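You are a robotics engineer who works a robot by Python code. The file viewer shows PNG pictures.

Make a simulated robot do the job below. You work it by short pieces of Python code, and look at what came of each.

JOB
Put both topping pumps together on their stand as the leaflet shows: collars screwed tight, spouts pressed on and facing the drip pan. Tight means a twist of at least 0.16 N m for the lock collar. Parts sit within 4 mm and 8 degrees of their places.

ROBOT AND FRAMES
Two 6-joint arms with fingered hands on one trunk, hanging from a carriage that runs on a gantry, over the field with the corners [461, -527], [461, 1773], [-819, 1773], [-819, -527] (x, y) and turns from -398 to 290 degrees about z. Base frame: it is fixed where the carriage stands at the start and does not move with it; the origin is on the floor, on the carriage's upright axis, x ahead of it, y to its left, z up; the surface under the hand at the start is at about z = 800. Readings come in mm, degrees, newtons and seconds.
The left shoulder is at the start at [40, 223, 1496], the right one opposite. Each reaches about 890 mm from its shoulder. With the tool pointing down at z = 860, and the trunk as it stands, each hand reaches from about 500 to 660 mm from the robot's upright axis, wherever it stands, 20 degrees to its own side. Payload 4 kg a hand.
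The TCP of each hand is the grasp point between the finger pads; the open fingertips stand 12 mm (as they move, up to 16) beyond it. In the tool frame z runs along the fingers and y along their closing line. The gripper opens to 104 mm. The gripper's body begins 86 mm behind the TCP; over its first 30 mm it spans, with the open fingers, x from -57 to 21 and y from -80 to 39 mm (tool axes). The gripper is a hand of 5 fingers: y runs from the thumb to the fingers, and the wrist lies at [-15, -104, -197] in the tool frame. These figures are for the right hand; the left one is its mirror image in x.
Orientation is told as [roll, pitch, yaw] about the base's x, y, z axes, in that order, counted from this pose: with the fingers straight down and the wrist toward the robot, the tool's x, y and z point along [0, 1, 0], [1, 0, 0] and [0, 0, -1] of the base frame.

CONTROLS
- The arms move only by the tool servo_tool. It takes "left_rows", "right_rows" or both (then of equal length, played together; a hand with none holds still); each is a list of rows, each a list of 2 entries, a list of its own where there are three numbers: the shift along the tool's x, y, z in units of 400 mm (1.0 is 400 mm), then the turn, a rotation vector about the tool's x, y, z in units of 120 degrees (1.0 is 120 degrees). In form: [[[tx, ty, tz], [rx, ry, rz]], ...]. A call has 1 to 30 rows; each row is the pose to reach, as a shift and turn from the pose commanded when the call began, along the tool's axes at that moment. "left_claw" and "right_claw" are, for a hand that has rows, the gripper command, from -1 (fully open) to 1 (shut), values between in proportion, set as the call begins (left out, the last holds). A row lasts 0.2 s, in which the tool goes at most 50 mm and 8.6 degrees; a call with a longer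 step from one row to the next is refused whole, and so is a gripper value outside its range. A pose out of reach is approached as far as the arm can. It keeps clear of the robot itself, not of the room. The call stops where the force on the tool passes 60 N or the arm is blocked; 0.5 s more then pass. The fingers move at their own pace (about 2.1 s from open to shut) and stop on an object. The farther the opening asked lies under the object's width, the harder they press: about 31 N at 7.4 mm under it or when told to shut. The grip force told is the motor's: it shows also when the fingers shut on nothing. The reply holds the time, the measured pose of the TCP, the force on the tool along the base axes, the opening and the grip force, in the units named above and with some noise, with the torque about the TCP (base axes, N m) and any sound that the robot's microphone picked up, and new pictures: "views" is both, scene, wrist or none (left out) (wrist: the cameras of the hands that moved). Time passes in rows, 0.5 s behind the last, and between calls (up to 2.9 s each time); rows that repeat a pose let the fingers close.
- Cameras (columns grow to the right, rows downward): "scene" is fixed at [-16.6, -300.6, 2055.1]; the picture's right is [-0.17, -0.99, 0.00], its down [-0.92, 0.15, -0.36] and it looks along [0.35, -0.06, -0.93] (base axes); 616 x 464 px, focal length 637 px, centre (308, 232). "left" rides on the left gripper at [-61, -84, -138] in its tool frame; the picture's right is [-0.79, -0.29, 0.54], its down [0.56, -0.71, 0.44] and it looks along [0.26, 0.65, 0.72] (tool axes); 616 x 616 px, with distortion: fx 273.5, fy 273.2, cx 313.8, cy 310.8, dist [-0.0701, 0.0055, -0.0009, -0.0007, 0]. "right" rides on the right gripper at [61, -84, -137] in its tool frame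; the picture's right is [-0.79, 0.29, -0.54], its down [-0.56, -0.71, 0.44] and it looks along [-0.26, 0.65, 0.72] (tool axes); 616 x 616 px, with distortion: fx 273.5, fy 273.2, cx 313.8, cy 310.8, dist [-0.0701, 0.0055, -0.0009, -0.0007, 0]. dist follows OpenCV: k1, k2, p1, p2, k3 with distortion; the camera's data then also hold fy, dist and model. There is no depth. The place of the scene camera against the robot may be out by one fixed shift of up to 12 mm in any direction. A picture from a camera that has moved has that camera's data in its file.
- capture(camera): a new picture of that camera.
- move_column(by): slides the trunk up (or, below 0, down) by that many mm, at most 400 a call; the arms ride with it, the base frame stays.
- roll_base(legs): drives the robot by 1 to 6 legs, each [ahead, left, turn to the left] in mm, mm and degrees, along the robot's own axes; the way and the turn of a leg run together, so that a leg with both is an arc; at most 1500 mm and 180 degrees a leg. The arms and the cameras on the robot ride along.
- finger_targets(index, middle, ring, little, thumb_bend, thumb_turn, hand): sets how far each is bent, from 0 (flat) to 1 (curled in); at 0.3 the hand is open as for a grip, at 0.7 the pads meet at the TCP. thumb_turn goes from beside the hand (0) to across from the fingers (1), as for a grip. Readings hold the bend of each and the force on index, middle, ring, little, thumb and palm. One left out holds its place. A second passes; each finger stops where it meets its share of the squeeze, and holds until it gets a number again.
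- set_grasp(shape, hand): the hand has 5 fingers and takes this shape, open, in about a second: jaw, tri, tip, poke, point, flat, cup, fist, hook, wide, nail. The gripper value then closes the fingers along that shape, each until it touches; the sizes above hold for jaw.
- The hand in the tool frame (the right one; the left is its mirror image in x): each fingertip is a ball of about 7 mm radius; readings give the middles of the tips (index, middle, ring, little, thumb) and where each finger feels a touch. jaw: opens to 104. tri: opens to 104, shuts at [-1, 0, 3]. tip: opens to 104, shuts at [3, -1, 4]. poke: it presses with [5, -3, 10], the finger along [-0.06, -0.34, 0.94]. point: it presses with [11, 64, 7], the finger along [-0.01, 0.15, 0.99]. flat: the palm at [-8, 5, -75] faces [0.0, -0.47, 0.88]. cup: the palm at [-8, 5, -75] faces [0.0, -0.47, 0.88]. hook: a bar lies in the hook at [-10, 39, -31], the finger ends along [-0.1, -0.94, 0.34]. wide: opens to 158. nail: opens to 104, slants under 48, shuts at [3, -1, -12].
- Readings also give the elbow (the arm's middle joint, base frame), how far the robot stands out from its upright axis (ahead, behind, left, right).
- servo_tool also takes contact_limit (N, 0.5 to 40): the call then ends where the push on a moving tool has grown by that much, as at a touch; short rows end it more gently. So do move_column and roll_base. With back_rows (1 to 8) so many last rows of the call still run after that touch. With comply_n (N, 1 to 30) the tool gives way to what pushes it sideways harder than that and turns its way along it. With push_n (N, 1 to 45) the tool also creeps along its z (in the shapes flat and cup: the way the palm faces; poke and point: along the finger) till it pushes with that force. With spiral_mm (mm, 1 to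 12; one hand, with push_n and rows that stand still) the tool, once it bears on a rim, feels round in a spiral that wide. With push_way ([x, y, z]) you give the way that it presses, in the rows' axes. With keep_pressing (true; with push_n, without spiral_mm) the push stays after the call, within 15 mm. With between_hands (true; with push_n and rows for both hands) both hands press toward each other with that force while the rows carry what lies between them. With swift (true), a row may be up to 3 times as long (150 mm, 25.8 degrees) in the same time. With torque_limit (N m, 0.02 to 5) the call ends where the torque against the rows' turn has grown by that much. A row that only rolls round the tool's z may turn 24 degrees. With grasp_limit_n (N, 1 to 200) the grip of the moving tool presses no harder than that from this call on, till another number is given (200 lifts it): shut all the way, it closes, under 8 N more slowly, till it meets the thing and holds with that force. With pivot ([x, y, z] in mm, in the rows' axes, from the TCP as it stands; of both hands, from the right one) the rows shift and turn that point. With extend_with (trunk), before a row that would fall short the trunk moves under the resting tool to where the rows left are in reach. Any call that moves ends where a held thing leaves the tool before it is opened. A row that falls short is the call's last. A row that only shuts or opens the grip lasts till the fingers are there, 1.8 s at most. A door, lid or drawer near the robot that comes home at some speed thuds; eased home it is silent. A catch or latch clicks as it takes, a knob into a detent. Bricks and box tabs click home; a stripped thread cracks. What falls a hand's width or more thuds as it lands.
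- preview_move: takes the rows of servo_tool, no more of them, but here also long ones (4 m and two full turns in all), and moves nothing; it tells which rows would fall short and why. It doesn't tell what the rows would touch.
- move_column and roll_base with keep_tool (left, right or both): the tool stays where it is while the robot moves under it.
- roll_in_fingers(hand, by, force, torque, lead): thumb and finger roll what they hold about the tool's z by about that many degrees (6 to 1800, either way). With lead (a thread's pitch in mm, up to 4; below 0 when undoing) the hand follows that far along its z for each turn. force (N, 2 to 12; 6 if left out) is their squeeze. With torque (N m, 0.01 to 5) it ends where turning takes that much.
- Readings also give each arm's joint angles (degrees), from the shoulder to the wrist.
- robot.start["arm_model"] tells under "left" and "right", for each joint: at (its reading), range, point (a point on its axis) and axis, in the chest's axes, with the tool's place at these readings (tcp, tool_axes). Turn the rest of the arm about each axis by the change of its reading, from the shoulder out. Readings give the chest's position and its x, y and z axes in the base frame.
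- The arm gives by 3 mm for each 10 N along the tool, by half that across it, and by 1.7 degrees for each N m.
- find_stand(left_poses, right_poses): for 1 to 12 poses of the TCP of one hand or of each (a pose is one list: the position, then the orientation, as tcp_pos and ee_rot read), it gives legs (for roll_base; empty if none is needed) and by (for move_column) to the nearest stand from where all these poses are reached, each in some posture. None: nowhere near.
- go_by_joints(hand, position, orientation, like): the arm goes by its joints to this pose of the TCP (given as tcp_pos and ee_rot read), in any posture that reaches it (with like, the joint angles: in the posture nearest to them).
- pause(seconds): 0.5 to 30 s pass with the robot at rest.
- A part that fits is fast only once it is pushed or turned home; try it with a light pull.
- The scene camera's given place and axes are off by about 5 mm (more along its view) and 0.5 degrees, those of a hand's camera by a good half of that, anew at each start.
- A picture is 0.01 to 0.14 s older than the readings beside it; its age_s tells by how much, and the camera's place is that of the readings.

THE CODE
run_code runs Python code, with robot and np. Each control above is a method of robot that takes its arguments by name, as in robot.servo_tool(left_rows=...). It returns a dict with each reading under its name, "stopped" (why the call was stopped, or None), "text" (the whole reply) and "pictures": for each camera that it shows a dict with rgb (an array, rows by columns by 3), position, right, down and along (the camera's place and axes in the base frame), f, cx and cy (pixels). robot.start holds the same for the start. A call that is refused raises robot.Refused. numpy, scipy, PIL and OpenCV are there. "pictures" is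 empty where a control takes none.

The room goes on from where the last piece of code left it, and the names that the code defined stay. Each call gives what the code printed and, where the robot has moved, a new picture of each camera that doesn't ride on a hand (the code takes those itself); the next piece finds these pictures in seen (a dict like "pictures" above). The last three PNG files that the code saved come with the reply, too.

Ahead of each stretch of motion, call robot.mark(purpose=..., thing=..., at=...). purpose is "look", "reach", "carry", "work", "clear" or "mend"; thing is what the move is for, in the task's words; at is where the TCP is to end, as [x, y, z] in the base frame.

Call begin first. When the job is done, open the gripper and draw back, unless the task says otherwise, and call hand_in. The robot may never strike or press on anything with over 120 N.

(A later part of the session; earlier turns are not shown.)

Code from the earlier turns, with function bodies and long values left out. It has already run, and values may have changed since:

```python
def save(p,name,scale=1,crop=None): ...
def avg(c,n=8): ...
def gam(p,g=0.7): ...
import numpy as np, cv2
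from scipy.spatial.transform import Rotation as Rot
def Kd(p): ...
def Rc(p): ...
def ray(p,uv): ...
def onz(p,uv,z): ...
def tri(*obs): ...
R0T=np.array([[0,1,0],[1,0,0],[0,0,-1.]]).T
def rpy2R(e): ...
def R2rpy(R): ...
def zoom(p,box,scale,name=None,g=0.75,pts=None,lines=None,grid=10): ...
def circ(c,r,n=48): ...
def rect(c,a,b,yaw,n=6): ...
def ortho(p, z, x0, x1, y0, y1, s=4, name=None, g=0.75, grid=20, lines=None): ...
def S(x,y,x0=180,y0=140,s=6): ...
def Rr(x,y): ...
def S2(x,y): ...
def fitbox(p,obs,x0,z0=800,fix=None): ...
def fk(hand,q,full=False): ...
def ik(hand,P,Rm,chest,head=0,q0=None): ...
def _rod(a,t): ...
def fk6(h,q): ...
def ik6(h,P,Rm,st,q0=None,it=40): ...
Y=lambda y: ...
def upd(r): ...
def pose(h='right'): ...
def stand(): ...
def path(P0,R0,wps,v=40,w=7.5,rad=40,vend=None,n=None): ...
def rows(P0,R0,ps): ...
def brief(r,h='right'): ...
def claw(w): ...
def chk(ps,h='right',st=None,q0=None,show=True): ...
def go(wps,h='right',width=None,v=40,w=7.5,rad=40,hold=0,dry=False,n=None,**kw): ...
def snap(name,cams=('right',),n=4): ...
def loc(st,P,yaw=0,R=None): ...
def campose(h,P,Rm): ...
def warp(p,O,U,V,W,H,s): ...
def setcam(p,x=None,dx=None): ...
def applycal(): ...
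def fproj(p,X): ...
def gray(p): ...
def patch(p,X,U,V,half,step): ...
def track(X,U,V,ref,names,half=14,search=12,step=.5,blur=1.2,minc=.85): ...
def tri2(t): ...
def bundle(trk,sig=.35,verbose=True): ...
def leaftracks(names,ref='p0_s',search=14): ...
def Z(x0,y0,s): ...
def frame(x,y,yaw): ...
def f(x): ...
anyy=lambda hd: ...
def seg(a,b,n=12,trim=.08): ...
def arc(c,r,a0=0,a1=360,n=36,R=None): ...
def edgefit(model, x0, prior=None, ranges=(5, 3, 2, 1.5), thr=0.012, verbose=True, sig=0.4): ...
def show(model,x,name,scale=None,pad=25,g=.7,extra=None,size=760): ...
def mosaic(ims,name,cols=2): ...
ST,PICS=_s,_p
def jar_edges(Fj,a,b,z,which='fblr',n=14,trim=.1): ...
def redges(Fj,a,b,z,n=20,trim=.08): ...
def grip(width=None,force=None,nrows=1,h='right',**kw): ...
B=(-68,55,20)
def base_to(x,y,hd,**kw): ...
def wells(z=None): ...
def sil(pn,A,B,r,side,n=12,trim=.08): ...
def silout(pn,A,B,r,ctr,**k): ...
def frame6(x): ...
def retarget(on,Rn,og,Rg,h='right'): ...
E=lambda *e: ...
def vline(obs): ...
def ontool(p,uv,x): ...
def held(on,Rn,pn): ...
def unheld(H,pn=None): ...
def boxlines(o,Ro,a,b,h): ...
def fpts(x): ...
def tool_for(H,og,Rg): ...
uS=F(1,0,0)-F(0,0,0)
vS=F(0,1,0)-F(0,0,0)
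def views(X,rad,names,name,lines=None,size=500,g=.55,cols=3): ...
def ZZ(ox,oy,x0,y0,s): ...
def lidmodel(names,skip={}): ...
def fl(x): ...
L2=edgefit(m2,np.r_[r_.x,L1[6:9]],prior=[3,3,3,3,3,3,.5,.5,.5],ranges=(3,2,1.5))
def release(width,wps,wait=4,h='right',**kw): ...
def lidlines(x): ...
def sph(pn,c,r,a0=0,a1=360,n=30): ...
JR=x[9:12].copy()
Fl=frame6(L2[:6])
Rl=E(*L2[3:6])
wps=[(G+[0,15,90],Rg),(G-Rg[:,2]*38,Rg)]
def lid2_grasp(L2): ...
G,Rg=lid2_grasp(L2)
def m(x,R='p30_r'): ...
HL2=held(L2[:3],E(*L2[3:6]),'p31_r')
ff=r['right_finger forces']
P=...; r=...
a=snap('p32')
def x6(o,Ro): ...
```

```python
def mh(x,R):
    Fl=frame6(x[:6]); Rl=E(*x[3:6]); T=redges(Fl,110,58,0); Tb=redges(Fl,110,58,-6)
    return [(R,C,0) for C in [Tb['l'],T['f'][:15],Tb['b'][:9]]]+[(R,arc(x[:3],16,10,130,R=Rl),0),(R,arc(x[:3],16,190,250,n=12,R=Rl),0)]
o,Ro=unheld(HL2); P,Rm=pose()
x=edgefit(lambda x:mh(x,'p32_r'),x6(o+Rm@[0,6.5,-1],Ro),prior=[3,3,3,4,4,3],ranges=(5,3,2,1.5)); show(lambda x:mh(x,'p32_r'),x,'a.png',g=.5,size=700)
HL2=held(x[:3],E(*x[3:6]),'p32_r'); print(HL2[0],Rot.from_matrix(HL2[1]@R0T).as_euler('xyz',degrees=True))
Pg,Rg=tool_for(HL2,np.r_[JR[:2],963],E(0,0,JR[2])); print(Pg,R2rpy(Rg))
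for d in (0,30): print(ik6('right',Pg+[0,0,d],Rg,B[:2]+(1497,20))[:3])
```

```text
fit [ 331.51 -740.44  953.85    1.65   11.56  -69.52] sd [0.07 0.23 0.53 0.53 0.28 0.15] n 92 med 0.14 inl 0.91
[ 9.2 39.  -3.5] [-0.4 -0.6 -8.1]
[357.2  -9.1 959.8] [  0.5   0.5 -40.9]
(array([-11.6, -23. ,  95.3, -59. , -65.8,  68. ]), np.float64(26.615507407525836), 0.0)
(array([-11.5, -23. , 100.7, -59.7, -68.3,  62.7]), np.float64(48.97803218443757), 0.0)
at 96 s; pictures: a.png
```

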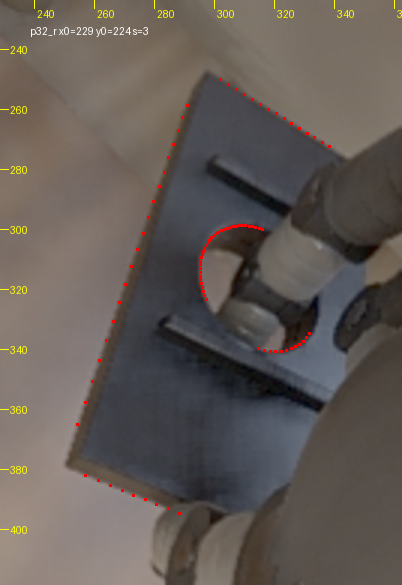

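```python
for st in [(-68,150,1497,20),(-90,130,1497,20),(-68,130,1497,25),(-100,150,1497,20)]:
    print(st,[np.round(ik6('right',Pg+[0,0,d],Rg,st)[1:3]) for d in (-25,0,35)])
B2=(-90,150,20)
P,Rm=pose()
r=go([((370,-600,1000),Y(-62))],v=35)
r=base_to(*B2)
snap('p33',('right','left'))
wps=[(Pg+[0,-15,35],Rg),(Pg+[0,0,22],Rg),(Pg,Rg)]
P,Rm=pose(); e,mar,_=chk(path(P,Rm,wps)); assert e<1
r=go(wps)
a,l=snap('p34',('right','left'))
Lr=lidlines(x6(*unheld(HL2)))+[rect(np.r_[JR[:2],931],110,58,JR[2])]
zoom(a,(100,180,420,500),3.5,'b.png',grid=50,lines=Lr,g=1); zoom(l,(370,110,550,290),6,'c.png',grid=20,lines=Lr,g=1)
```

```text
(-68, 150, 1497, 20) [array([ 0., 12.]), array([ 0., 11.]), array([0., 9.])]
(-90, 130, 1497, 20) [array([ 0., 11.]), array([ 0., 10.]), array([0., 8.])]
(-68, 130, 1497, 25) [array([ 0., 13.]), array([ 0., 12.]), array([ 0., 10.])]
(-100, 150, 1497, 20) [array([ 0., 14.]), array([ 0., 14.]), array([ 0., 12.])]
t=98.0 right pos [372.3, -599.9, 1003.2] rot [0.3, 0.1, -62.2] F [0.6, 0.8, -0.8] T [0.02, 0.01, 0.03] w 33.7 g 22.5 ff [19.9, 0.0, 0.0, 0.0, 19.9, 0.0]
   right_touch : [[7.3, 23.3, 4.4], None, None, None, [0.0, -15.2, 2.0]]
   right joints allow a turn about the tool's z of : [60.0, -180.0]
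stand [ -90.6  153.6 1496.5   19.6] None
t=100.5 right pos [391.1, -129.1, 1005.0] rot [0.4, 0.1, -42.7] F [1.0, -1.1, -1.2] T [0.0, 0.04, -0.01] w 33.5 g 22.2 ff [20.0, 0.0, 0.1, 0.0, 19.9, 0.0]
   right_touch : [[7.2, 22.5, 4.2], None, None, None, [1.4, -15.3, 1.5]]
chk right rows 6 err 0.0 margin (13, 4) qend [-12.7  -9.9 102.  -41.9 -70.7  64.4] elbow ymin -127.0 xmax -5.0 zmin 1155.0
t=102.2 right pos [358.9, -7.9, 959.3] rot [0.4, 0.3, -41.0] F [0.0, 0.4, -1.6] T [0.03, 0.04, 0.02] w 33.5 g 22.1 ff [19.9, 0.1, 0.1, 0.1, 19.8, 0.1]
   right_touch : [[6.8, 23.1, 3.9], None, None, None, [0.6, -15.1, 1.6]]
   right joints allow a turn about the tool's z of : [70.0, -180.0]
at 102 s; pictures: scene, b.png, c.png
```

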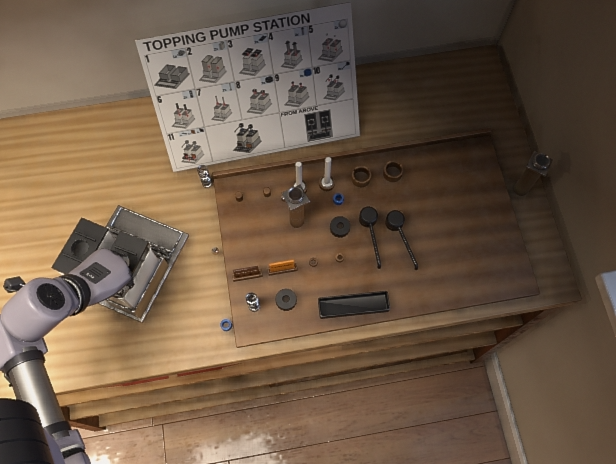

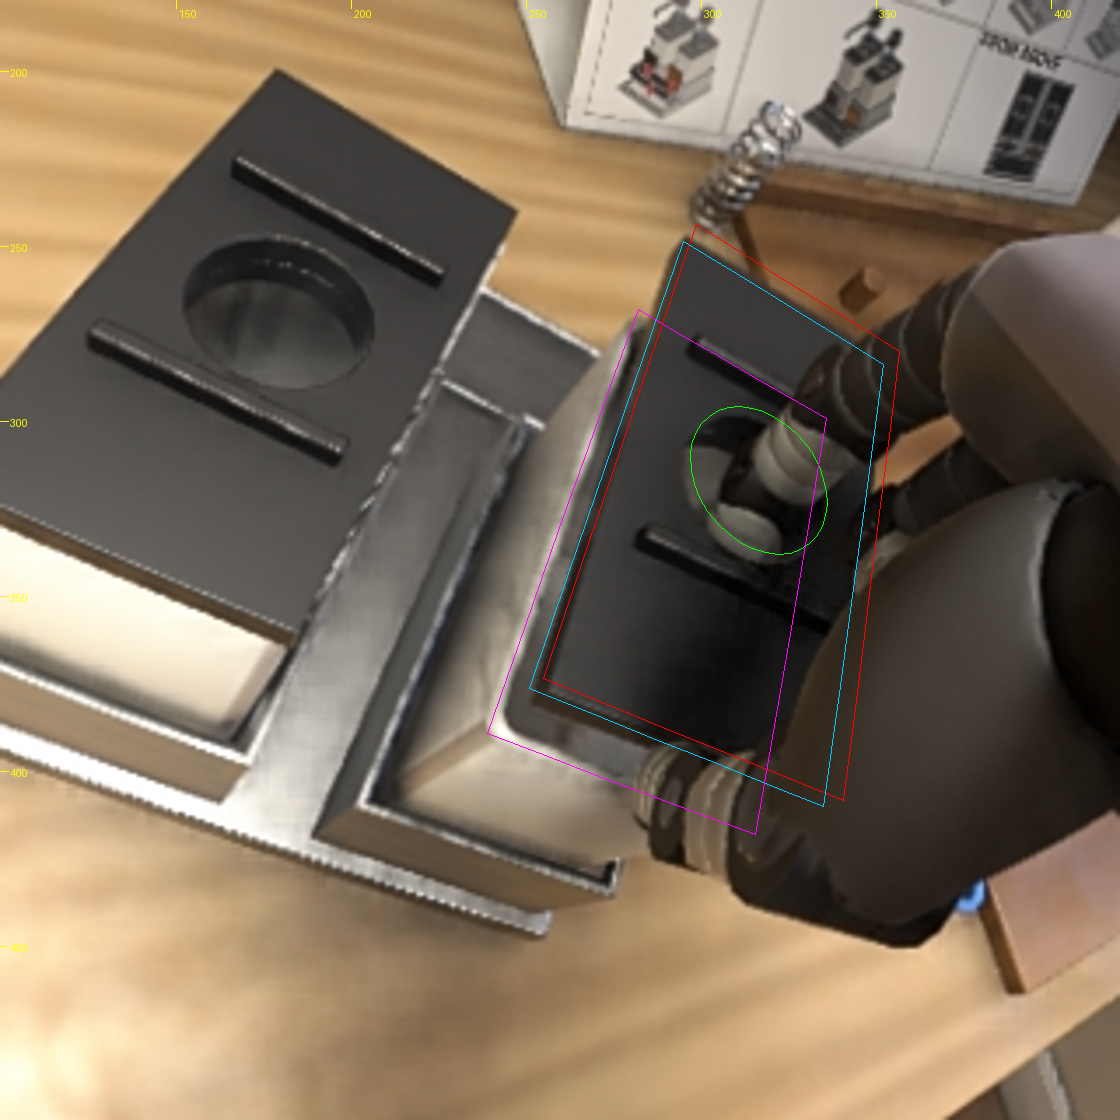

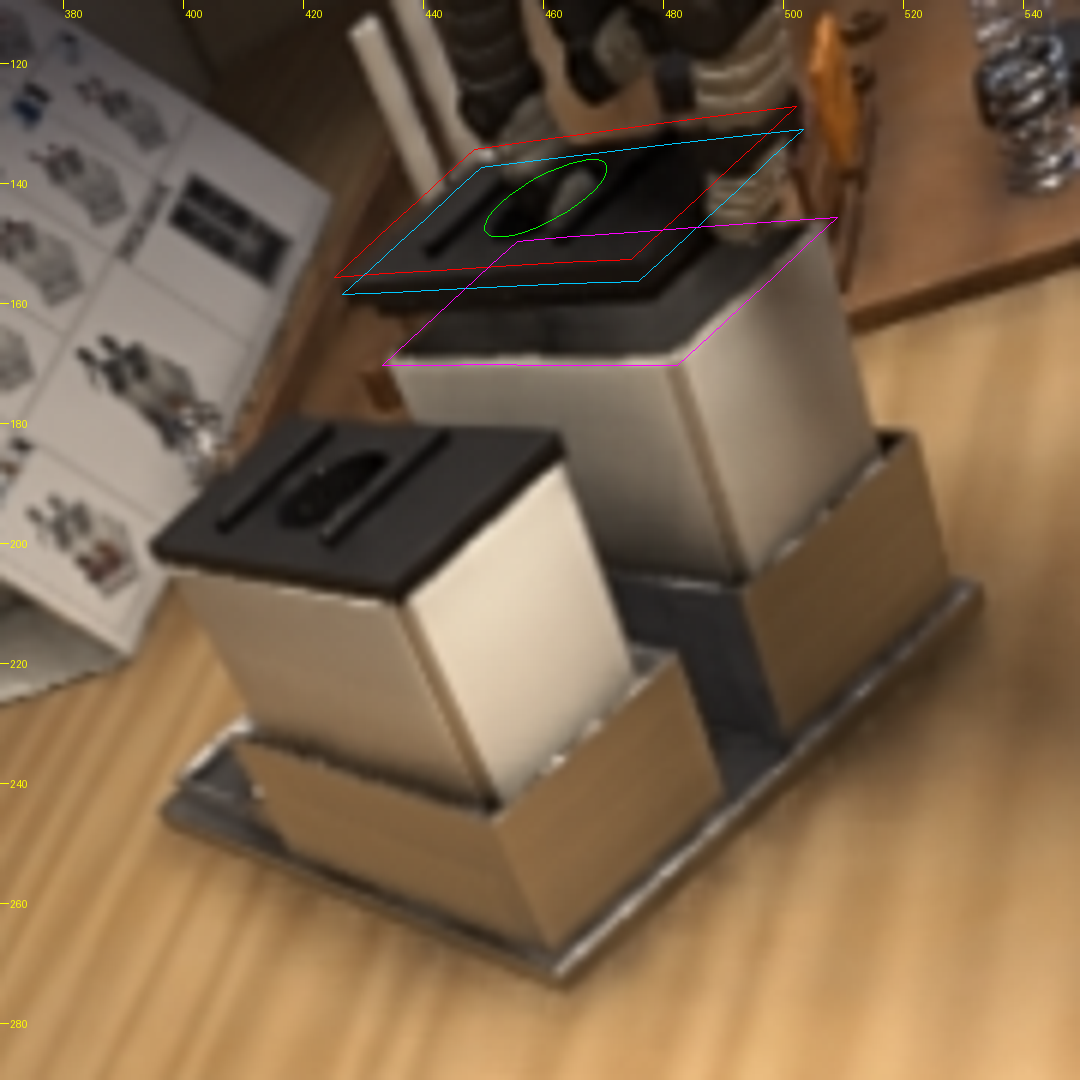

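```python
def edgefit2(model,x0,prior,pics,**k):
    n=len(x0)
    def mm(y):
        for i,pn in enumerate(pics):
            PICS[pn]['dx']=y[n+6*i:n+6*i+6].copy(); setcam(PICS[pn])
        return model(y[:n])
    y=edgefit(mm,np.r_[x0,np.zeros(6*len(pics))],prior=np.r_[prior,[.5,.5,.5,.15,.15,.15]*len(pics)],verbose=False,**k); mm(y)
    with np.printoptions(precision=2): print('fit',y[:n],'\n  cams',y[n:])
    return y[:n]
def m(x,R='p34_r',L='p34_l'):
    Fl=frame6(x[:6]); Rl=E(*x[3:6]); T=redges(Fl,110,58,0); Tb=redges(Fl,110,58,-6); Pb=redges(Fl,110-2*x[14],58-2*x[14],-x[15])
    FR=frame(*x[6:9]); z=x[9]; Ro=redges(FR,110,58,z); Ri=redges(FR,104.4,52.4,z)
    F1=frame(*x[10:13]); A=redges(F1,110,58,x[13]); Ab=redges(F1,110,58,x[13]-6)
    o=[(R,C,0) for C in [T['f'][:14],Tb['b'][:7],T['l'][:4],arc(x[:3],16,20,130,R=Rl),Ri['l'][8:],Ri['b'][:9],A['f'],A['l'],Ab['b'],A['r'][:5],arc(F1(0,0,x[13]),16)]]
    o+=[(L,C,0) for C in [T['f'],Pb['l'],Pb['b'][:8],Ri['l'],Ri['b'],A['f'],A['r'],Ab['l'],Ab['b']]]
    return o
o,Ro=unheld(HL2); P,Rm=pose()
x=edgefit2(m,np.r_[x6(o-1.5*uS,Ro),JR,931,444.7,50.5,-33,938,3.5,14],[2,2,2,2,2,1,2,2,1,1,2,2,1,1.5,.5,1],['p34_r','p34_l'],ranges=(3,2,1.5)); show(m,x,'a.png',g=.8,size=950)
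d=np.r_[x[:2]-x[6:8],0]; print('off',d@uS,d@vS,x[5]-x[8])
```

```text
fit [393.24 -26.03 960.67   1.02   0.75 -32.04 392.48 -25.57 -32.79 932.16 444.17  50.71 -33.13 939.39   3.44  14.28] 
  cams [ 0.22 -0.12  0.46  0.03 -0.02 -0.    0.04  0.37 -0.17  0.01 -0.03 -0.05]
off 0.8859089144370912 0.027261462531550935 0.7423536682591632
at 102 s; pictures: a.png
```

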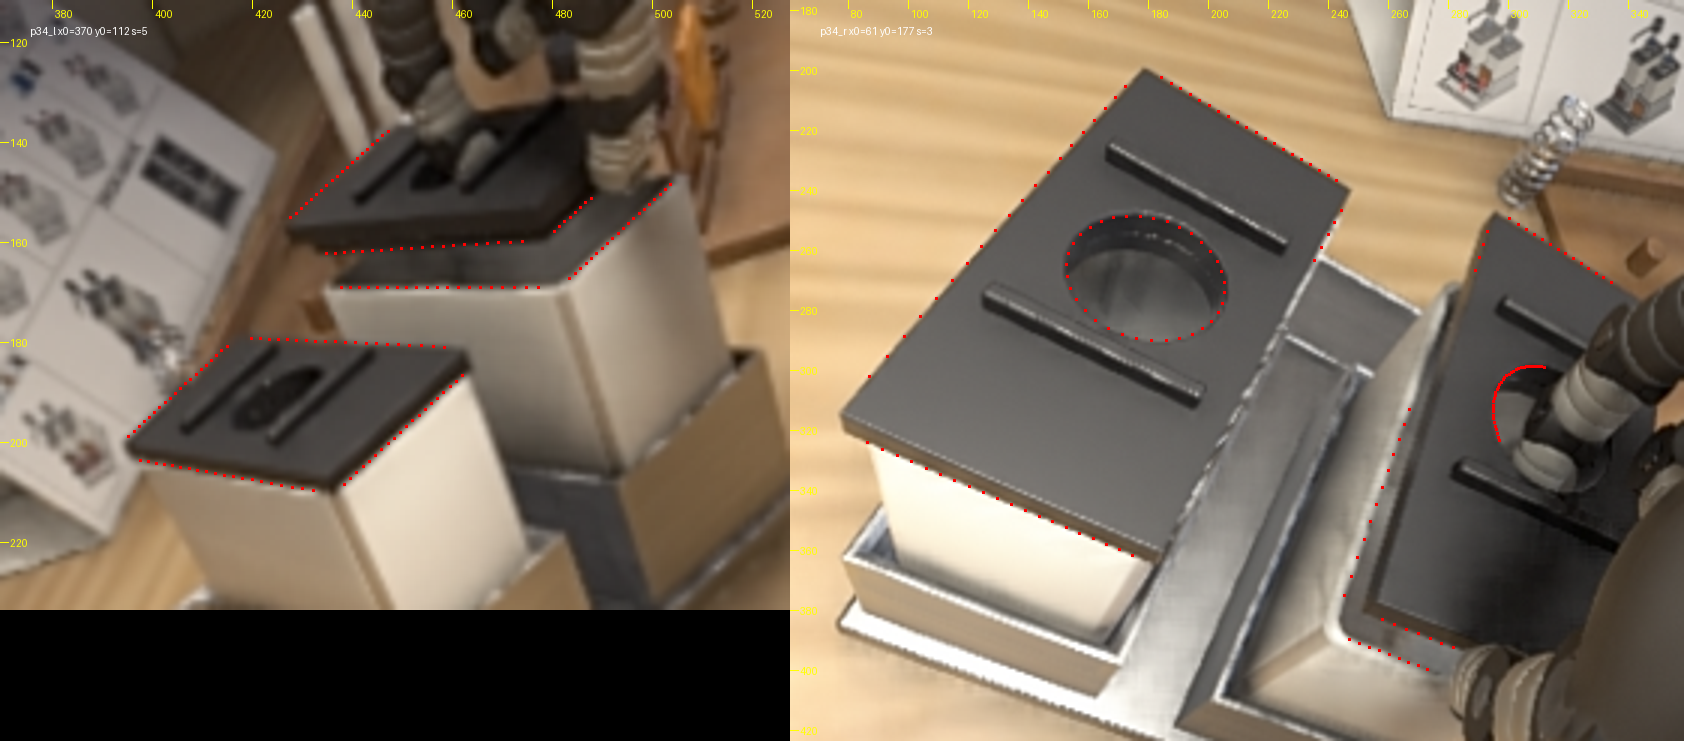

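```python
LID1=x[10:14].copy(); JR=x[6:9].copy()
Pg,Rg=retarget(x[:3],E(*x[3:6]),np.r_[JR[:2],x[2]],E(0.3,0.2,JR[2])); print(Pg,R2rpy(Rg))
r=go([(Pg+[0,0,-6],Rg),(Pg+[0,0,-28],Rg)],v=4,rad=3,contact_limit=5)
a,l=snap('p35',('right','left'))
def m(x,R='p35_r',L='p35_l'):
    Fl=frame6(x[:6]); Rl=E(*x[3:6]); T=redges(Fl,110,58,0); Tb=redges(Fl,110,58,-6)
    F1=frame(*x[6:9]); A=redges(F1,110,58,x[9]); Ab=redges(F1,110,58,x[9]-6)
    o=[(R,C,0) for C in [T['f'][:14],Tb['b'][:7],Tb['l'],arc(x[:3],16,20,130,R=Rl),A['f'],A['l'],Ab['b'],A['r'][:5],arc(F1(0,0,x[9]),16)]]
    o+=[(L,C,0) for C in [T['f'],Tb['l'],Tb['b'][:8],A['f'],A['r'],Ab['l'],Ab['b']]]
    return o
x=edgefit2(m,np.r_[JR[:2],pose()[0][2]+1,0,0,JR[2],LID1],[2,2,2,3,3,1,.5,.5,.3,.5],['p35_r','p35_l'],ranges=(3,2,1.5)); show(m,x,'a.png',g=.8,size=800)
```

```text
[358.4  -7.  959. ] [ -0.2  -0.4 -41.7]
t=104.4 right pos [358.5, -6.3, 937.5] rot [-0.2, -0.1, -41.5] F [0.3, -0.6, 2.7] T [0.0, 0.01, -0.04] w 33.3 g 22.1 ff [20.4, 0.0, 0.0, 0.0, 20.9, 0.1]
   STOPPED: stopped in row 8 (right hand): the force on the tool changed by as much as was asked; the commanded pose now lies on the row's line, as far along as the tool got
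   right_touch : [[6.7, 22.8, 3.7], None, None, None, [0.9, -15.0, 2.5]]
   right joints allow a turn about the tool's z of : [80.0, -180.0]
   stopped in row 8 (right hand) : the force on the tool changed by as much as was asked; the commanded pose now lies on the row's line, as far along as the tool got
fit [392.81 -25.34 939.86   0.06   0.13 -32.13 444.14  50.48 -33.01 939.93] 
  cams [-0.37  0.18  0.39  0.01  0.11 -0.11  0.01  0.16 -0.08  0.03 -0.04  0.04]
at 104 s; pictures: scene, a.png
```

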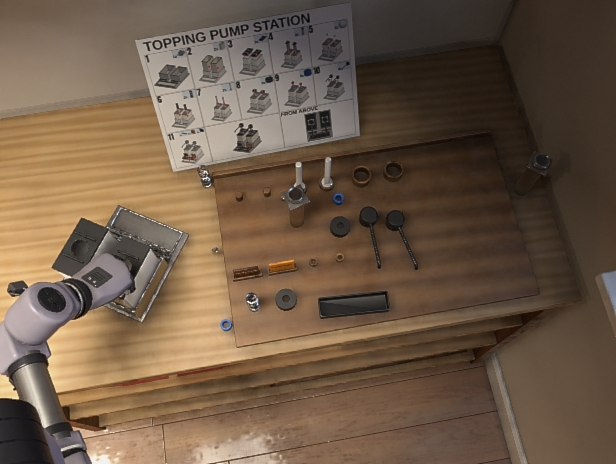

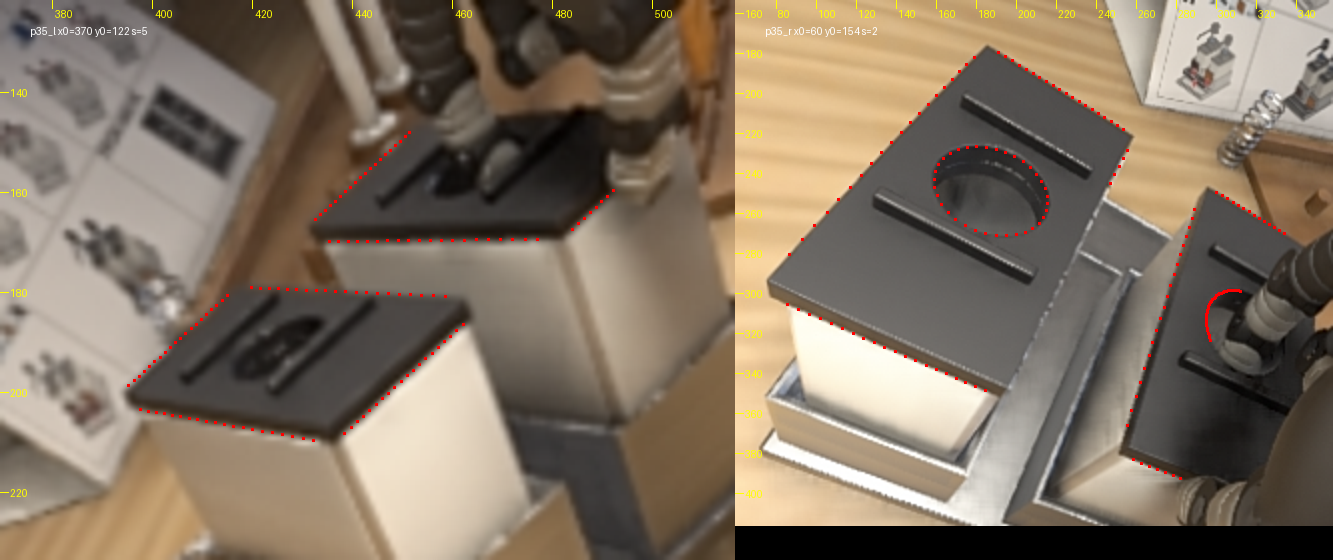

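```python
LID1=np.r_[444.2,50.6,-33.1,939.7]; LID2=np.r_[392.7,-25.5,-32.3,939.7]
views((478,-363,935),38,['p0_s','p1_r','p2_r','p20_r','p24_r','p7_l','p12_l','p0_r','p8_r'],'a.png',size=500,g=.7)
views((470,-852,925),40,['p9_s','p13_r','p15_r','p22_r','p29_r','p30_r','p32_r','p16_r','p21_r'],'b.png',size=500,g=.5)
```

```text
at 104 s; pictures: a.png, b.png
```

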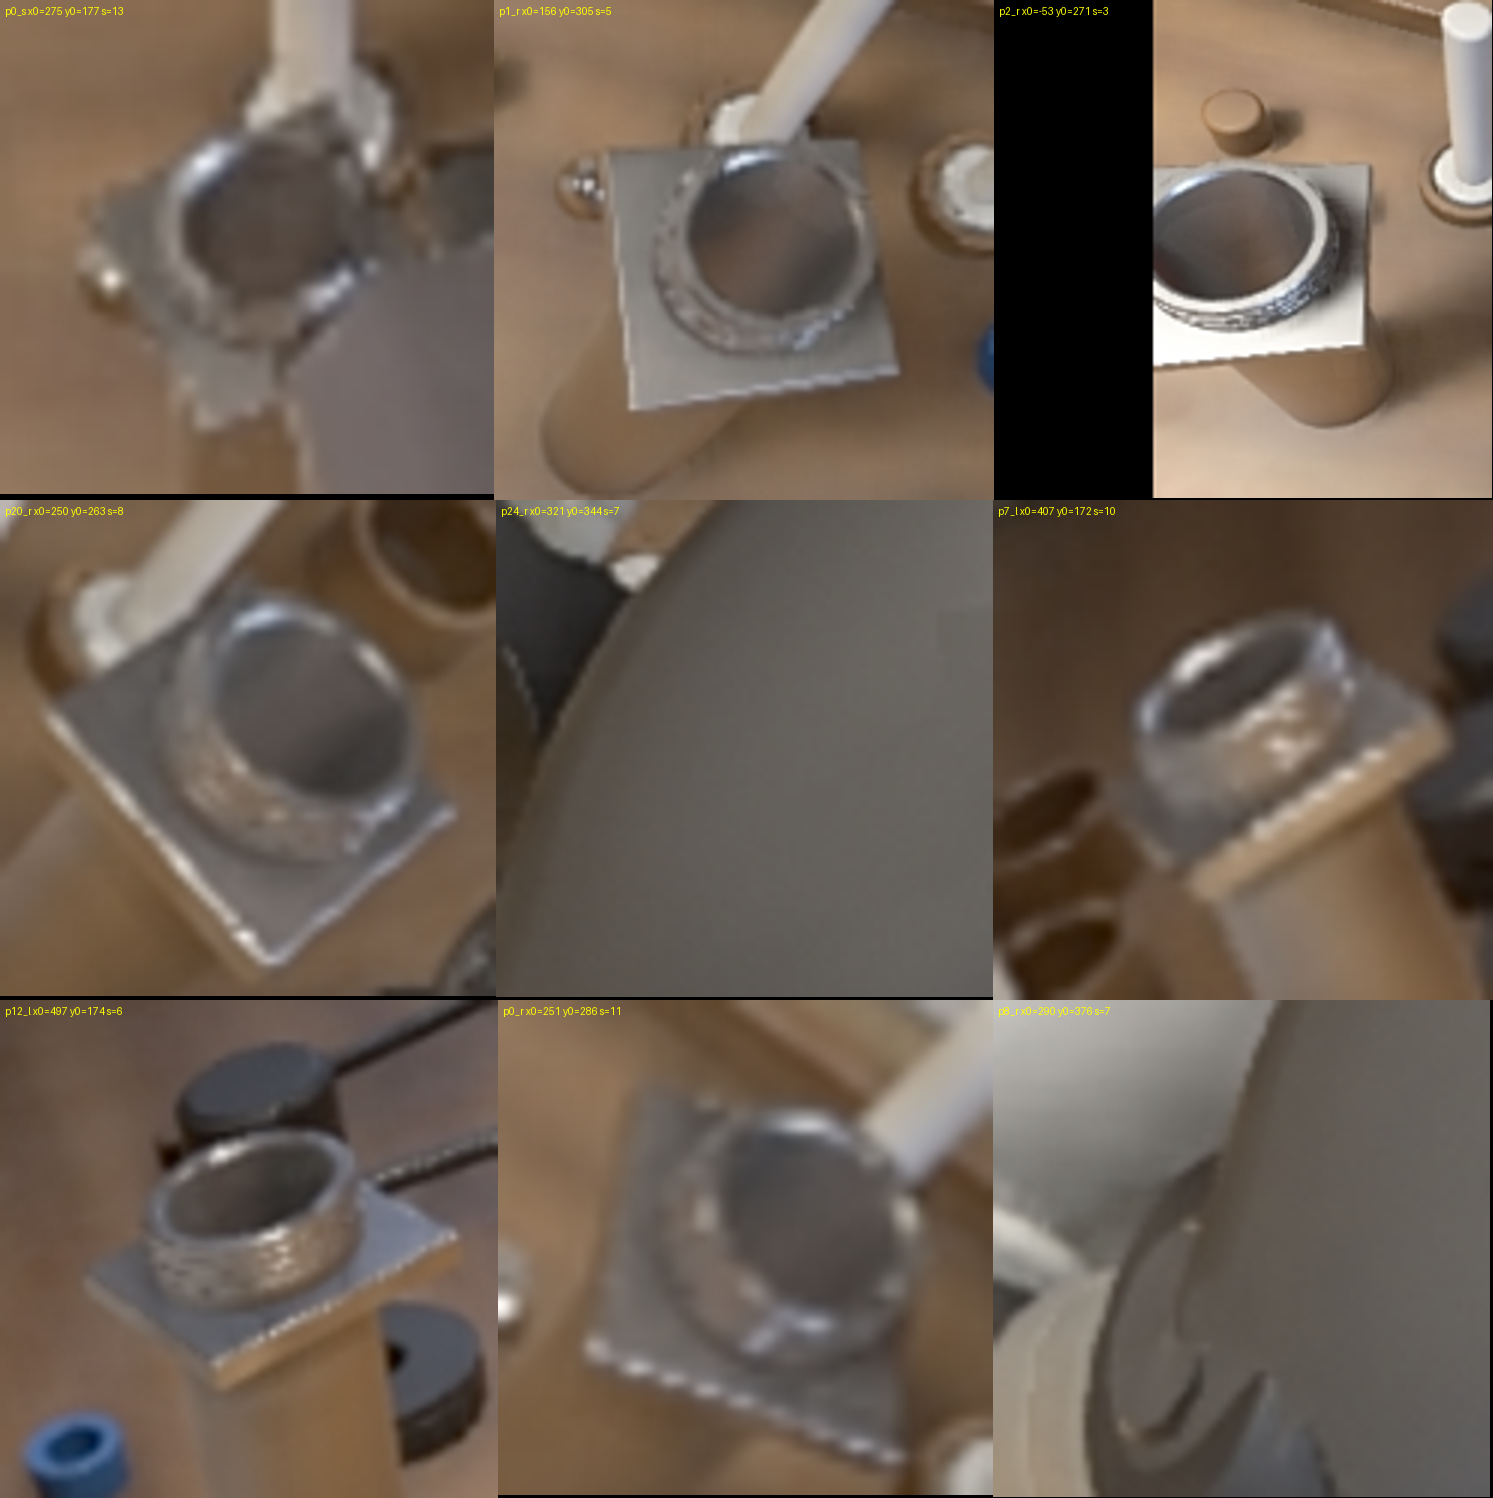

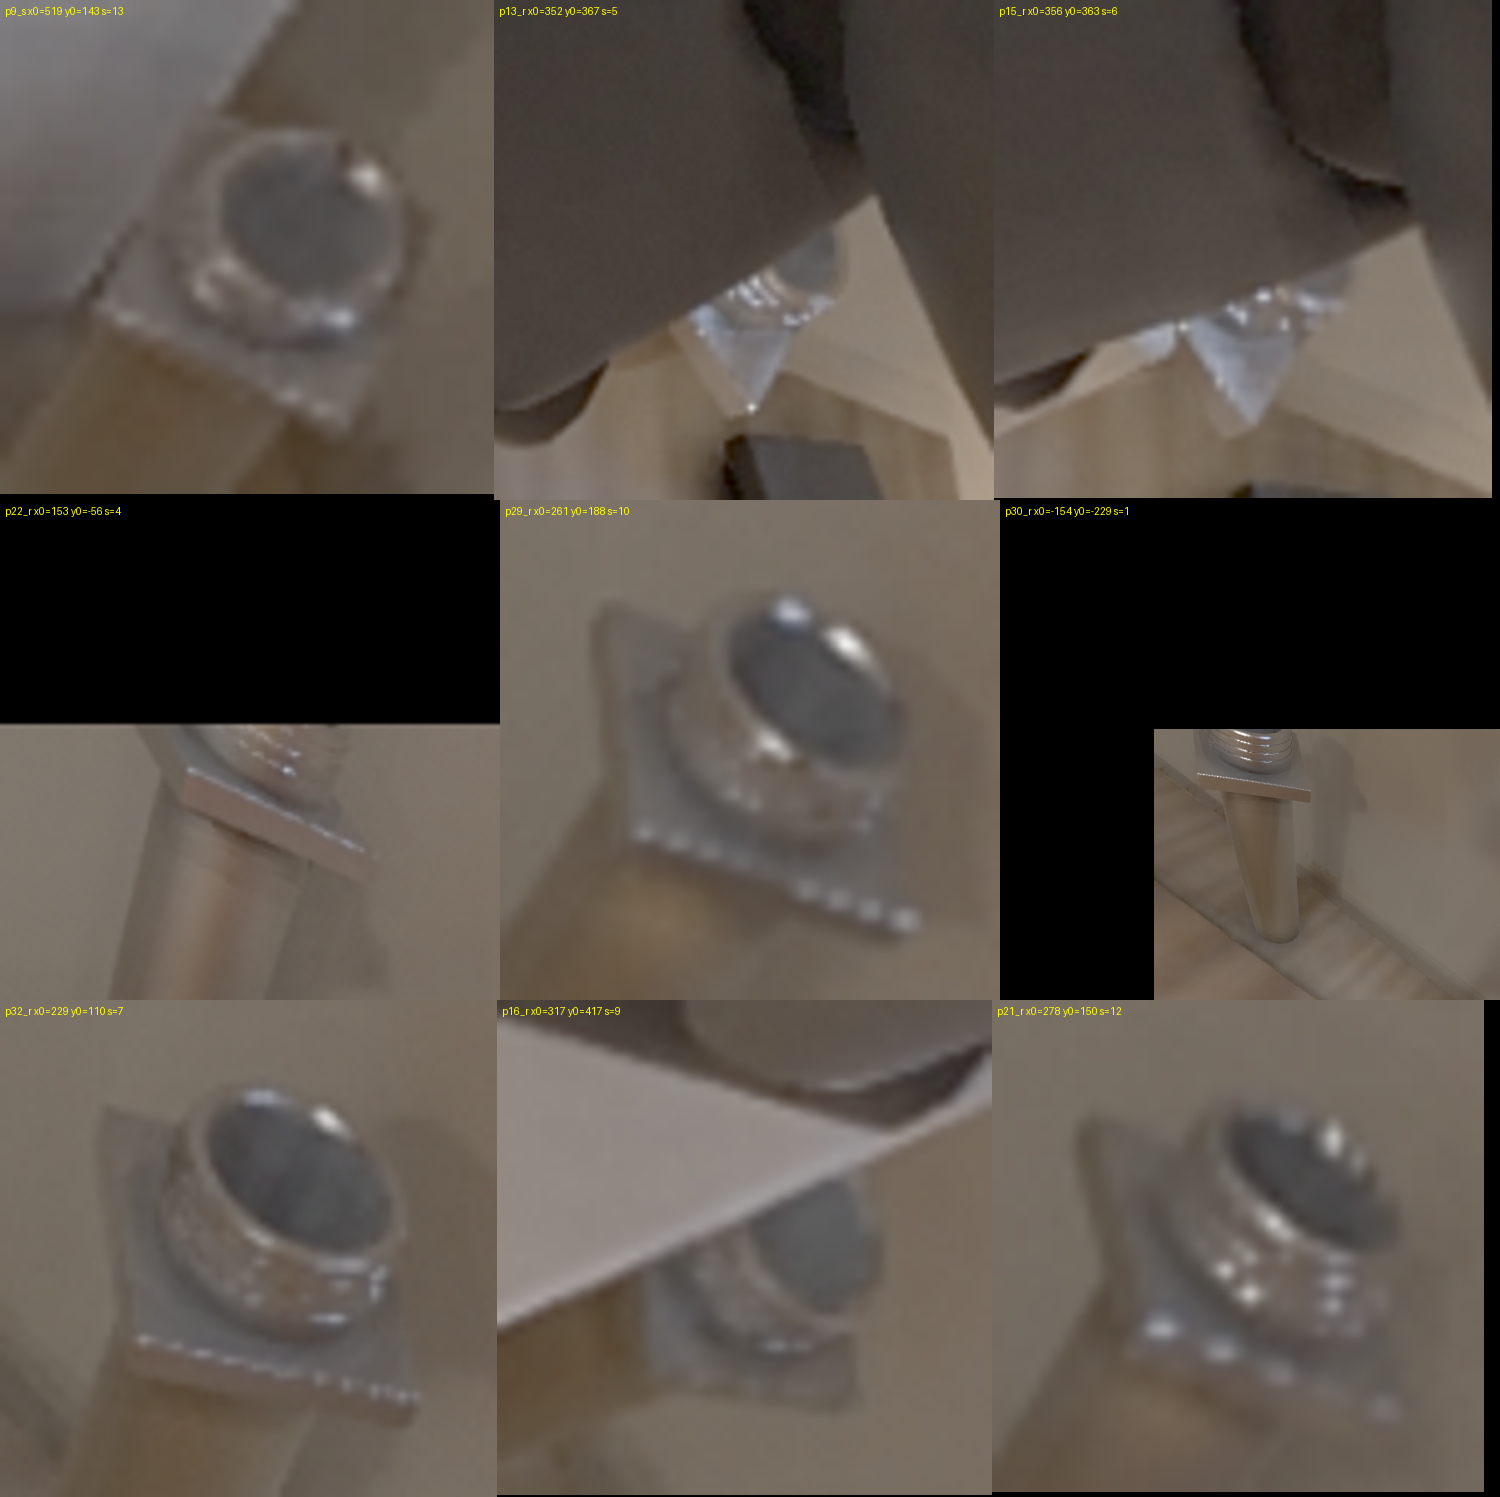

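```python
def m(x):
    Fc=frame(*x[:3]); a,b,zf,zt,ri,rt=x[3:9]; T=redges(Fc,a,b,zf,n=12); o=[]
    for n,ks in [('p1_r','blr'),('p2_r','br'),('p20_r','bl'),('p0_r','b'),('p12_l','l')]:
        o+=[(n,T[k],0) for k in ks]
    for n in ['p1_r','p2_r','p20_r','p12_l','p0_r']: o.append((n,arc(Fc(0,0,zt),ri),0))
    o+=[('p12_l',sil('p12_l',Fc(0,0,880),Fc(0,0,915),rt,s),0) for s in (1,-1)]+[('p7_l',sil('p7_l',Fc(0,0,820),Fc(0,0,915),rt,s),0) for s in (1,-1)]
    return o
C1=edgefit2(m,[478,-363.4,15,41,41,935,947,13,15],[2,2,3,2,2,2,2,1,1],['p20_r','p12_l','p7_l'],ranges=(3,2,1.5)); show(m,C1,'a.png',g=.7,size=480)
z9=ZZ(0,0,519,143,13); z32=ZZ(0,1000,229,110,7); z29=ZZ(500,500,261,188,10); z13=ZZ(494,0,352,367,5)
print(tri((PICS['p9_s'],z9(305,222)),(PICS['p32_r'],z32(298,1172)),(PICS['p29_r'],z29(812,688))))
print(tri((PICS['p9_s'],z9(95,312)),(PICS['p32_r'],z32(138,1342)),(PICS['p29_r'],z29(636,836))),tri((PICS['p9_s'],z9(345,430)),(PICS['p32_r'],z32(422,1400)),(PICS['p29_r'],z29(918,922)),(PICS['p13_r'],z13(752,410))))
```

```text
fit [ 477.16 -363.68   17.15   40.36   40.26  933.05  947.55   12.64   15.27] 
  cams [ 0.07  0.11  0.18  0.02  0.   -0.   -0.06  0.23 -0.11  0.03  0.05 -0.12  0.01 -0.04  0.03 -0.01 -0.04  0.05]
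(array([ 469.4, -852.4,  939.3]), [0.16, 0.76, 0.39])
(array([ 465.4, -822.6,  927.1]), [0.08, 0.87, 0.51]) (array([ 443.3, -851.2,  919. ]), [3.18, 8.87, 6.44, 24.08])
at 104 s; pictures: a.png
```

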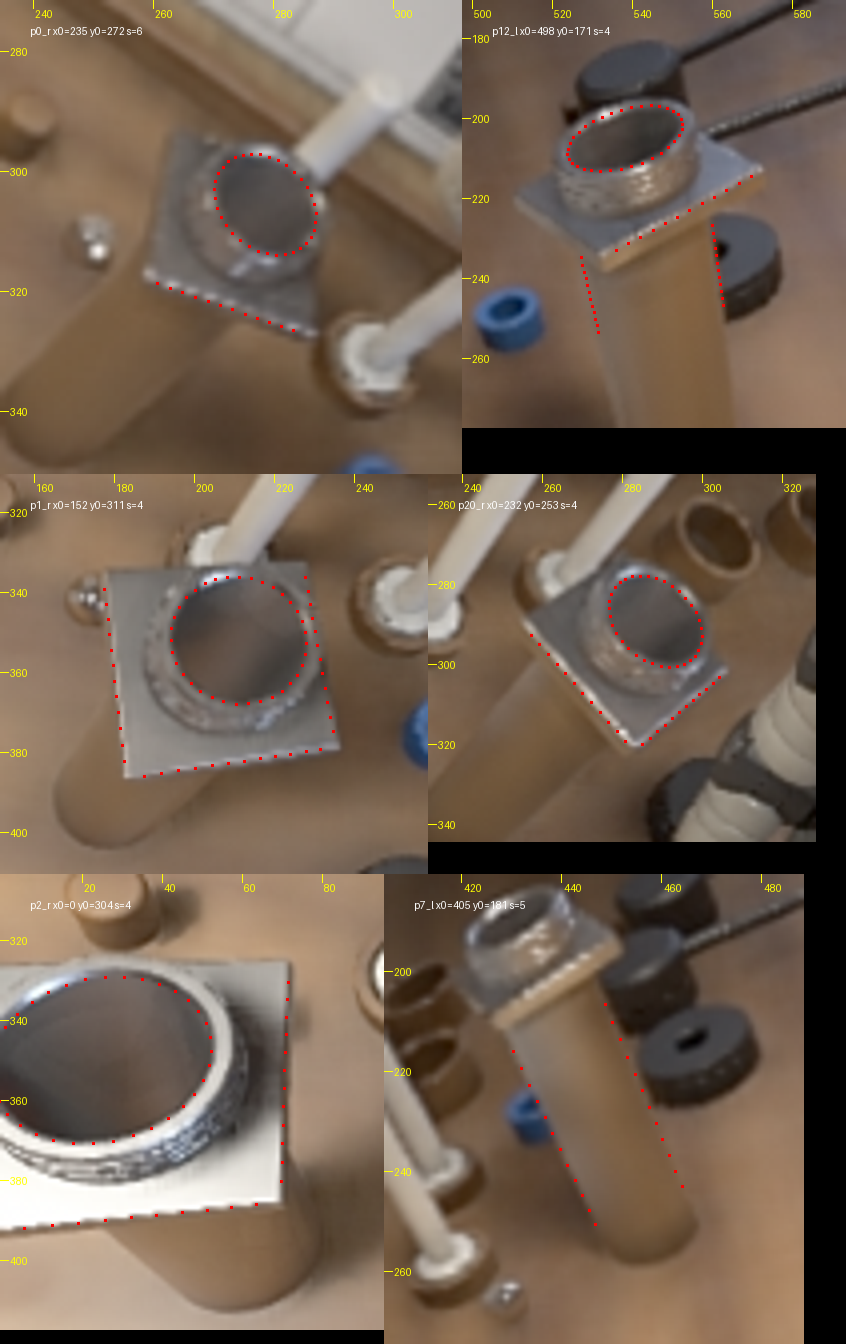

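```python
C2=np.array([469.4,-852.4,-37.4,939.2])
for st in [(60,-250,1496,0),(80,-230,1496,0),(100,-250,1496,0),(60,-260,1496,5)]:
    print(st,[np.round(ik6('right',P,Y(yw),st)[1:3]) for P,yw in [((469,-852,937),-125),((469,-852,990),-125),((460,-780,1095),-100),((450,-700,1095),-60)]])
robot.mark(purpose='clear',thing='lid',at=[358,-6,990])
P,Rm=pose()
r=release(52,[(P+[0,0,55],None),((410,-170,1020),Y(-60))],wait=4)
snap('p36',('right','left','scene'))
robot.mark(purpose='reach',thing='pump cylinder',at=[469,-852,937])
r=upd(robot.set_grasp(shape='tri',hand='right'))
zoom(PICS['p36_l'],(370,110,550,290),4,'c.png',grid=20,g=1)
```

```text
(60, -250, 1496, 0) [array([ 0., 27.]), array([ 0., 17.]), array([0., 4.]), array([ 0., 20.])]
(80, -230, 1496, 0) [array([ 0., 29.]), array([ 0., 18.]), array([0., 5.]), array([ 0., 22.])]
(100, -250, 1496, 0) [array([ 0., 24.]), array([ 0., 14.]), array([0., 2.]), array([ 0., 18.])]
(60, -260, 1496, 5) [array([ 0., 24.]), array([ 0., 14.]), array([0., 2.]), array([ 0., 19.])]
chk right rows 12 err 0.0 margin (12, 5) qend [ -9.2  20.7 106.6 -16.4 -92.4  82.6] elbow ymin -164.0 xmax 43.0 zmin 1152.0
t=108.3 right pos [407.4, -171.6, 1020.0] rot [0.1, -0.2, -60.2] F [0.0, -0.2, -0.2] T [-0.01, 0.01, 0.0] w 53.5 g 0.1 ff [0.0, 0.1, 0.1, 0.0, 0.1, 0.0]
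   right joints allow a turn about the tool's z of : [40.0, -100.0]
at 109 s; pictures: scene, c.png
```

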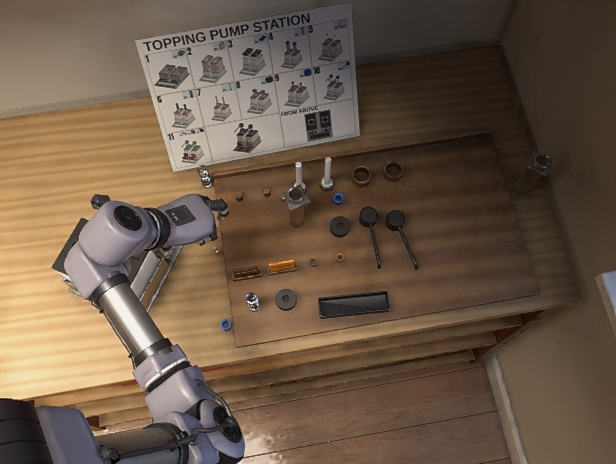

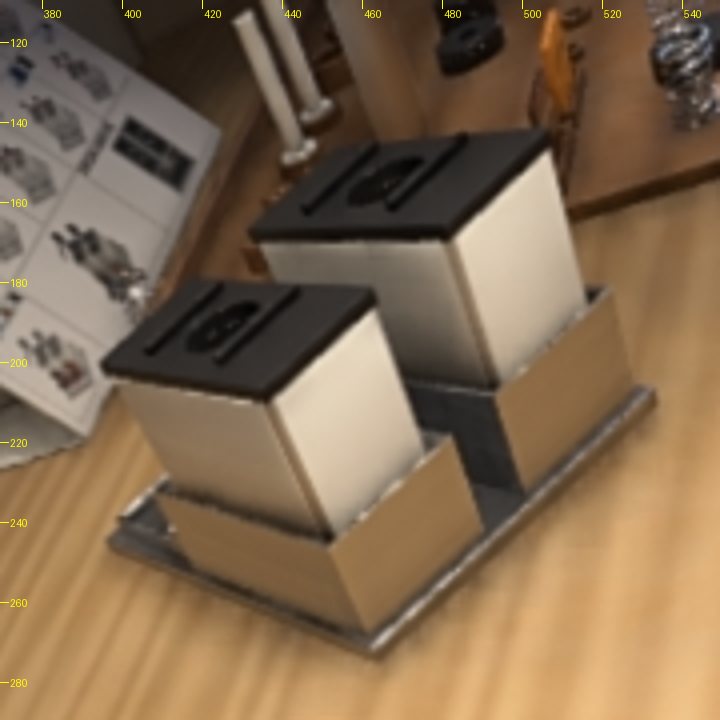

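```python
r=base_to(60,-230,0)
snap('p37')
Rg=Y(-125); G=np.r_[C2[:2],C2[3]-2]
r=go([(G+[-5,45,65],Y(-118)),(G+[0,0,55],Rg),(G+[0,0,30],Rg)],width=49,v=28,rad=20); print(r['right_fingertips'])
a=snap('p38')
def cyllines(o,Ro,rt=15): 
    return [o+circ((0,0,0),12.6)@Ro.T,o+rect((0,0,-14),40,40,0)@Ro.T,o+circ((0,0,-136.5),rt)@Ro.T]
zoom(a,(180,260,430,500),5,'b.png',grid=50,lines=cyllines(np.r_[C2[:2],C2[3]],E(0,0,C2[2])),g=.5)
```

```text
stand [  59.9 -234.3 1496.6    0.1] None
t=114.1 right pos [416.2, -709.3, 1020.3] rot [0.0, -0.3, -80.2] F [-0.3, -0.8, 0.1] T [0.01, 0.01, -0.03] w 96.3 g 0.1 ff [0.0, 0.1, 0.1, 0.0, 0.0, 0.1]
t=117.6 right pos [467.9, -855.5, 967.0] rot [-0.5, 0.1, -125.2] F [0.3, 0.3, -0.6] T [-0.01, -0.02, 0.01] w 48.5 g 0.1 ff [0.0, 0.1, 0.0, 0.0, 0.1, 0.0]
   right joints allow a turn about the tool's z of : [20.0, -170.0]
[[8.4, 30.9, 3.4], [-10.3, 31.7, 3.4], [-26.8, -7.2, -55.0], [-41.7, -9.9, -61.9], [0.5, -33.0, 4.1]]
at 118 s; pictures: scene, b.png
```

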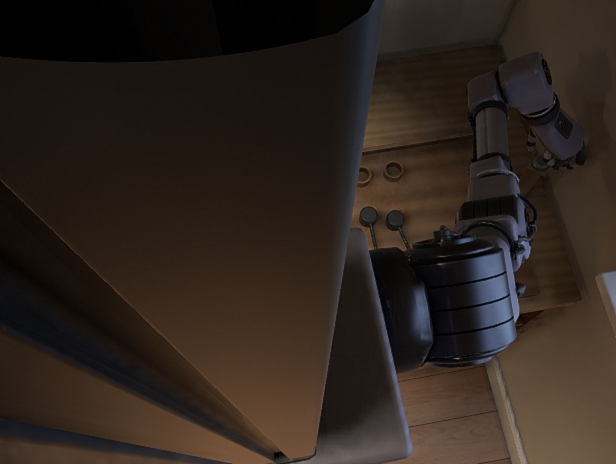

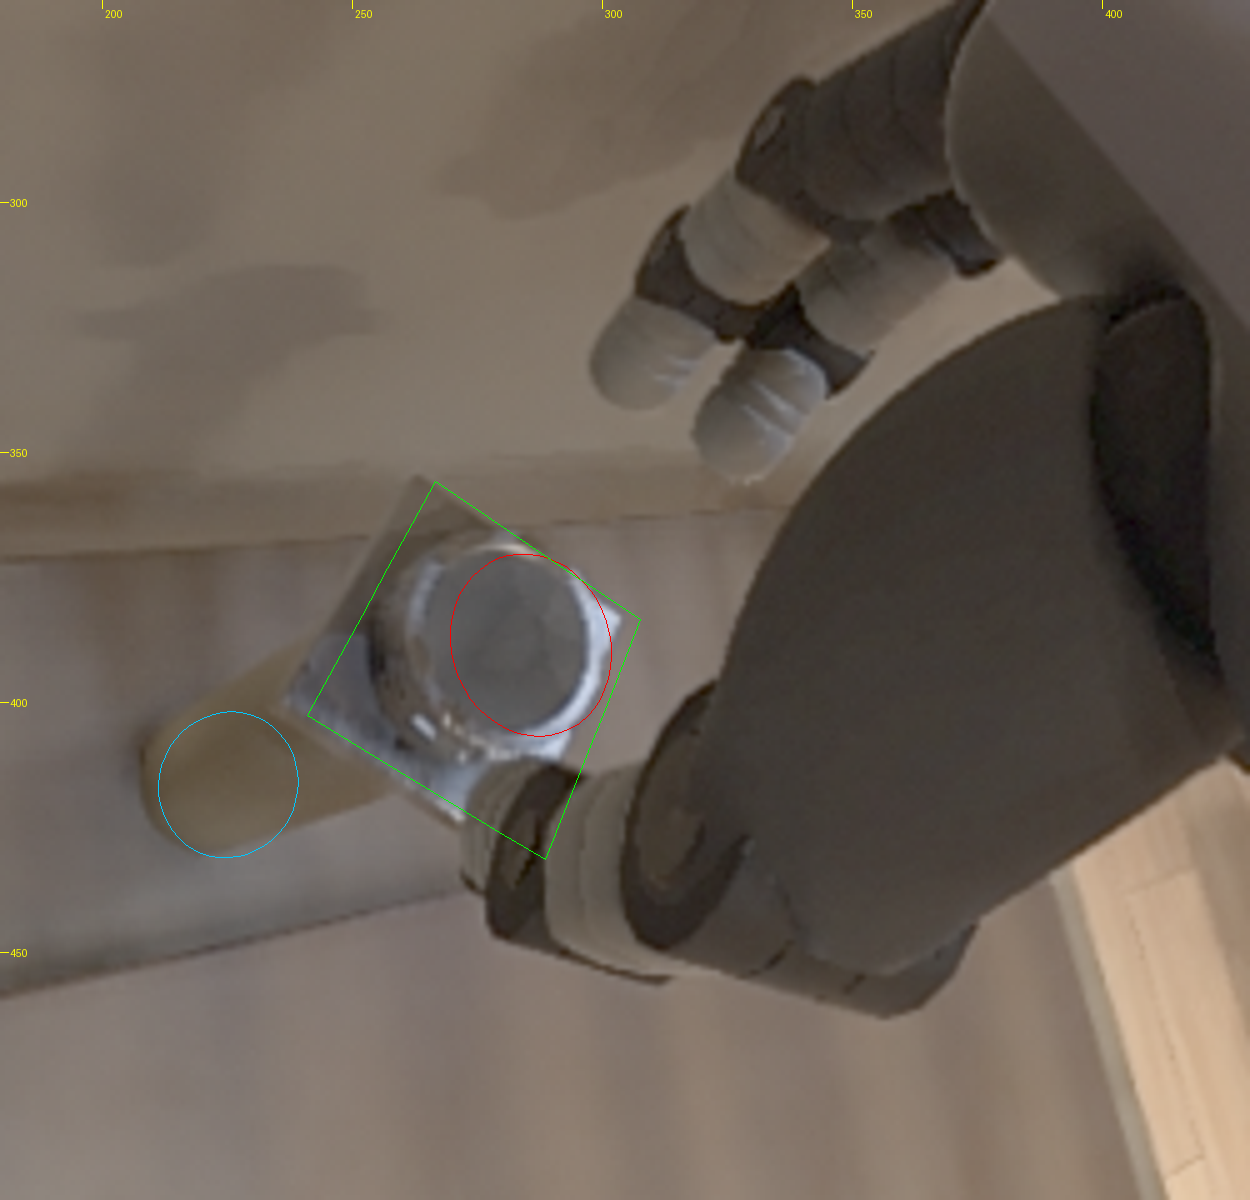

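```python
def m(x,R='p38_r'):
    Fc=frame(*x[:3]); zt=x[3]; T=redges(Fc,40.3,40.3,zt-14.3,n=12)
    return [(R,arc(Fc(0,0,zt),12.6),0),(R,T['f'],0),(R,T['r'][:5],0),(R,T['l'][:8],0),(R,T['b'][6:],0),(R,arc(Fc(0,0,zt-136.5),15,-70,80,n=14),0)]
x=edgefit(m,[472.3,-854.4,-37.4,939.2],prior=[3,3,3,1],ranges=(4,2,1.5)); show(m,x,'a.png',g=.5,size=700)
P,Rm=pose(); print(Rm.T@(np.r_[x[:2],x[3]]-P))
```

```text
fit [ 472.71 -853.67  -39.59  938.84] sd [0.19 0.08 0.41 0.38] n 76 med 0.32 inl 0.82
[ 3.1 -4.2 28.1]
at 118 s; pictures: a.png
```

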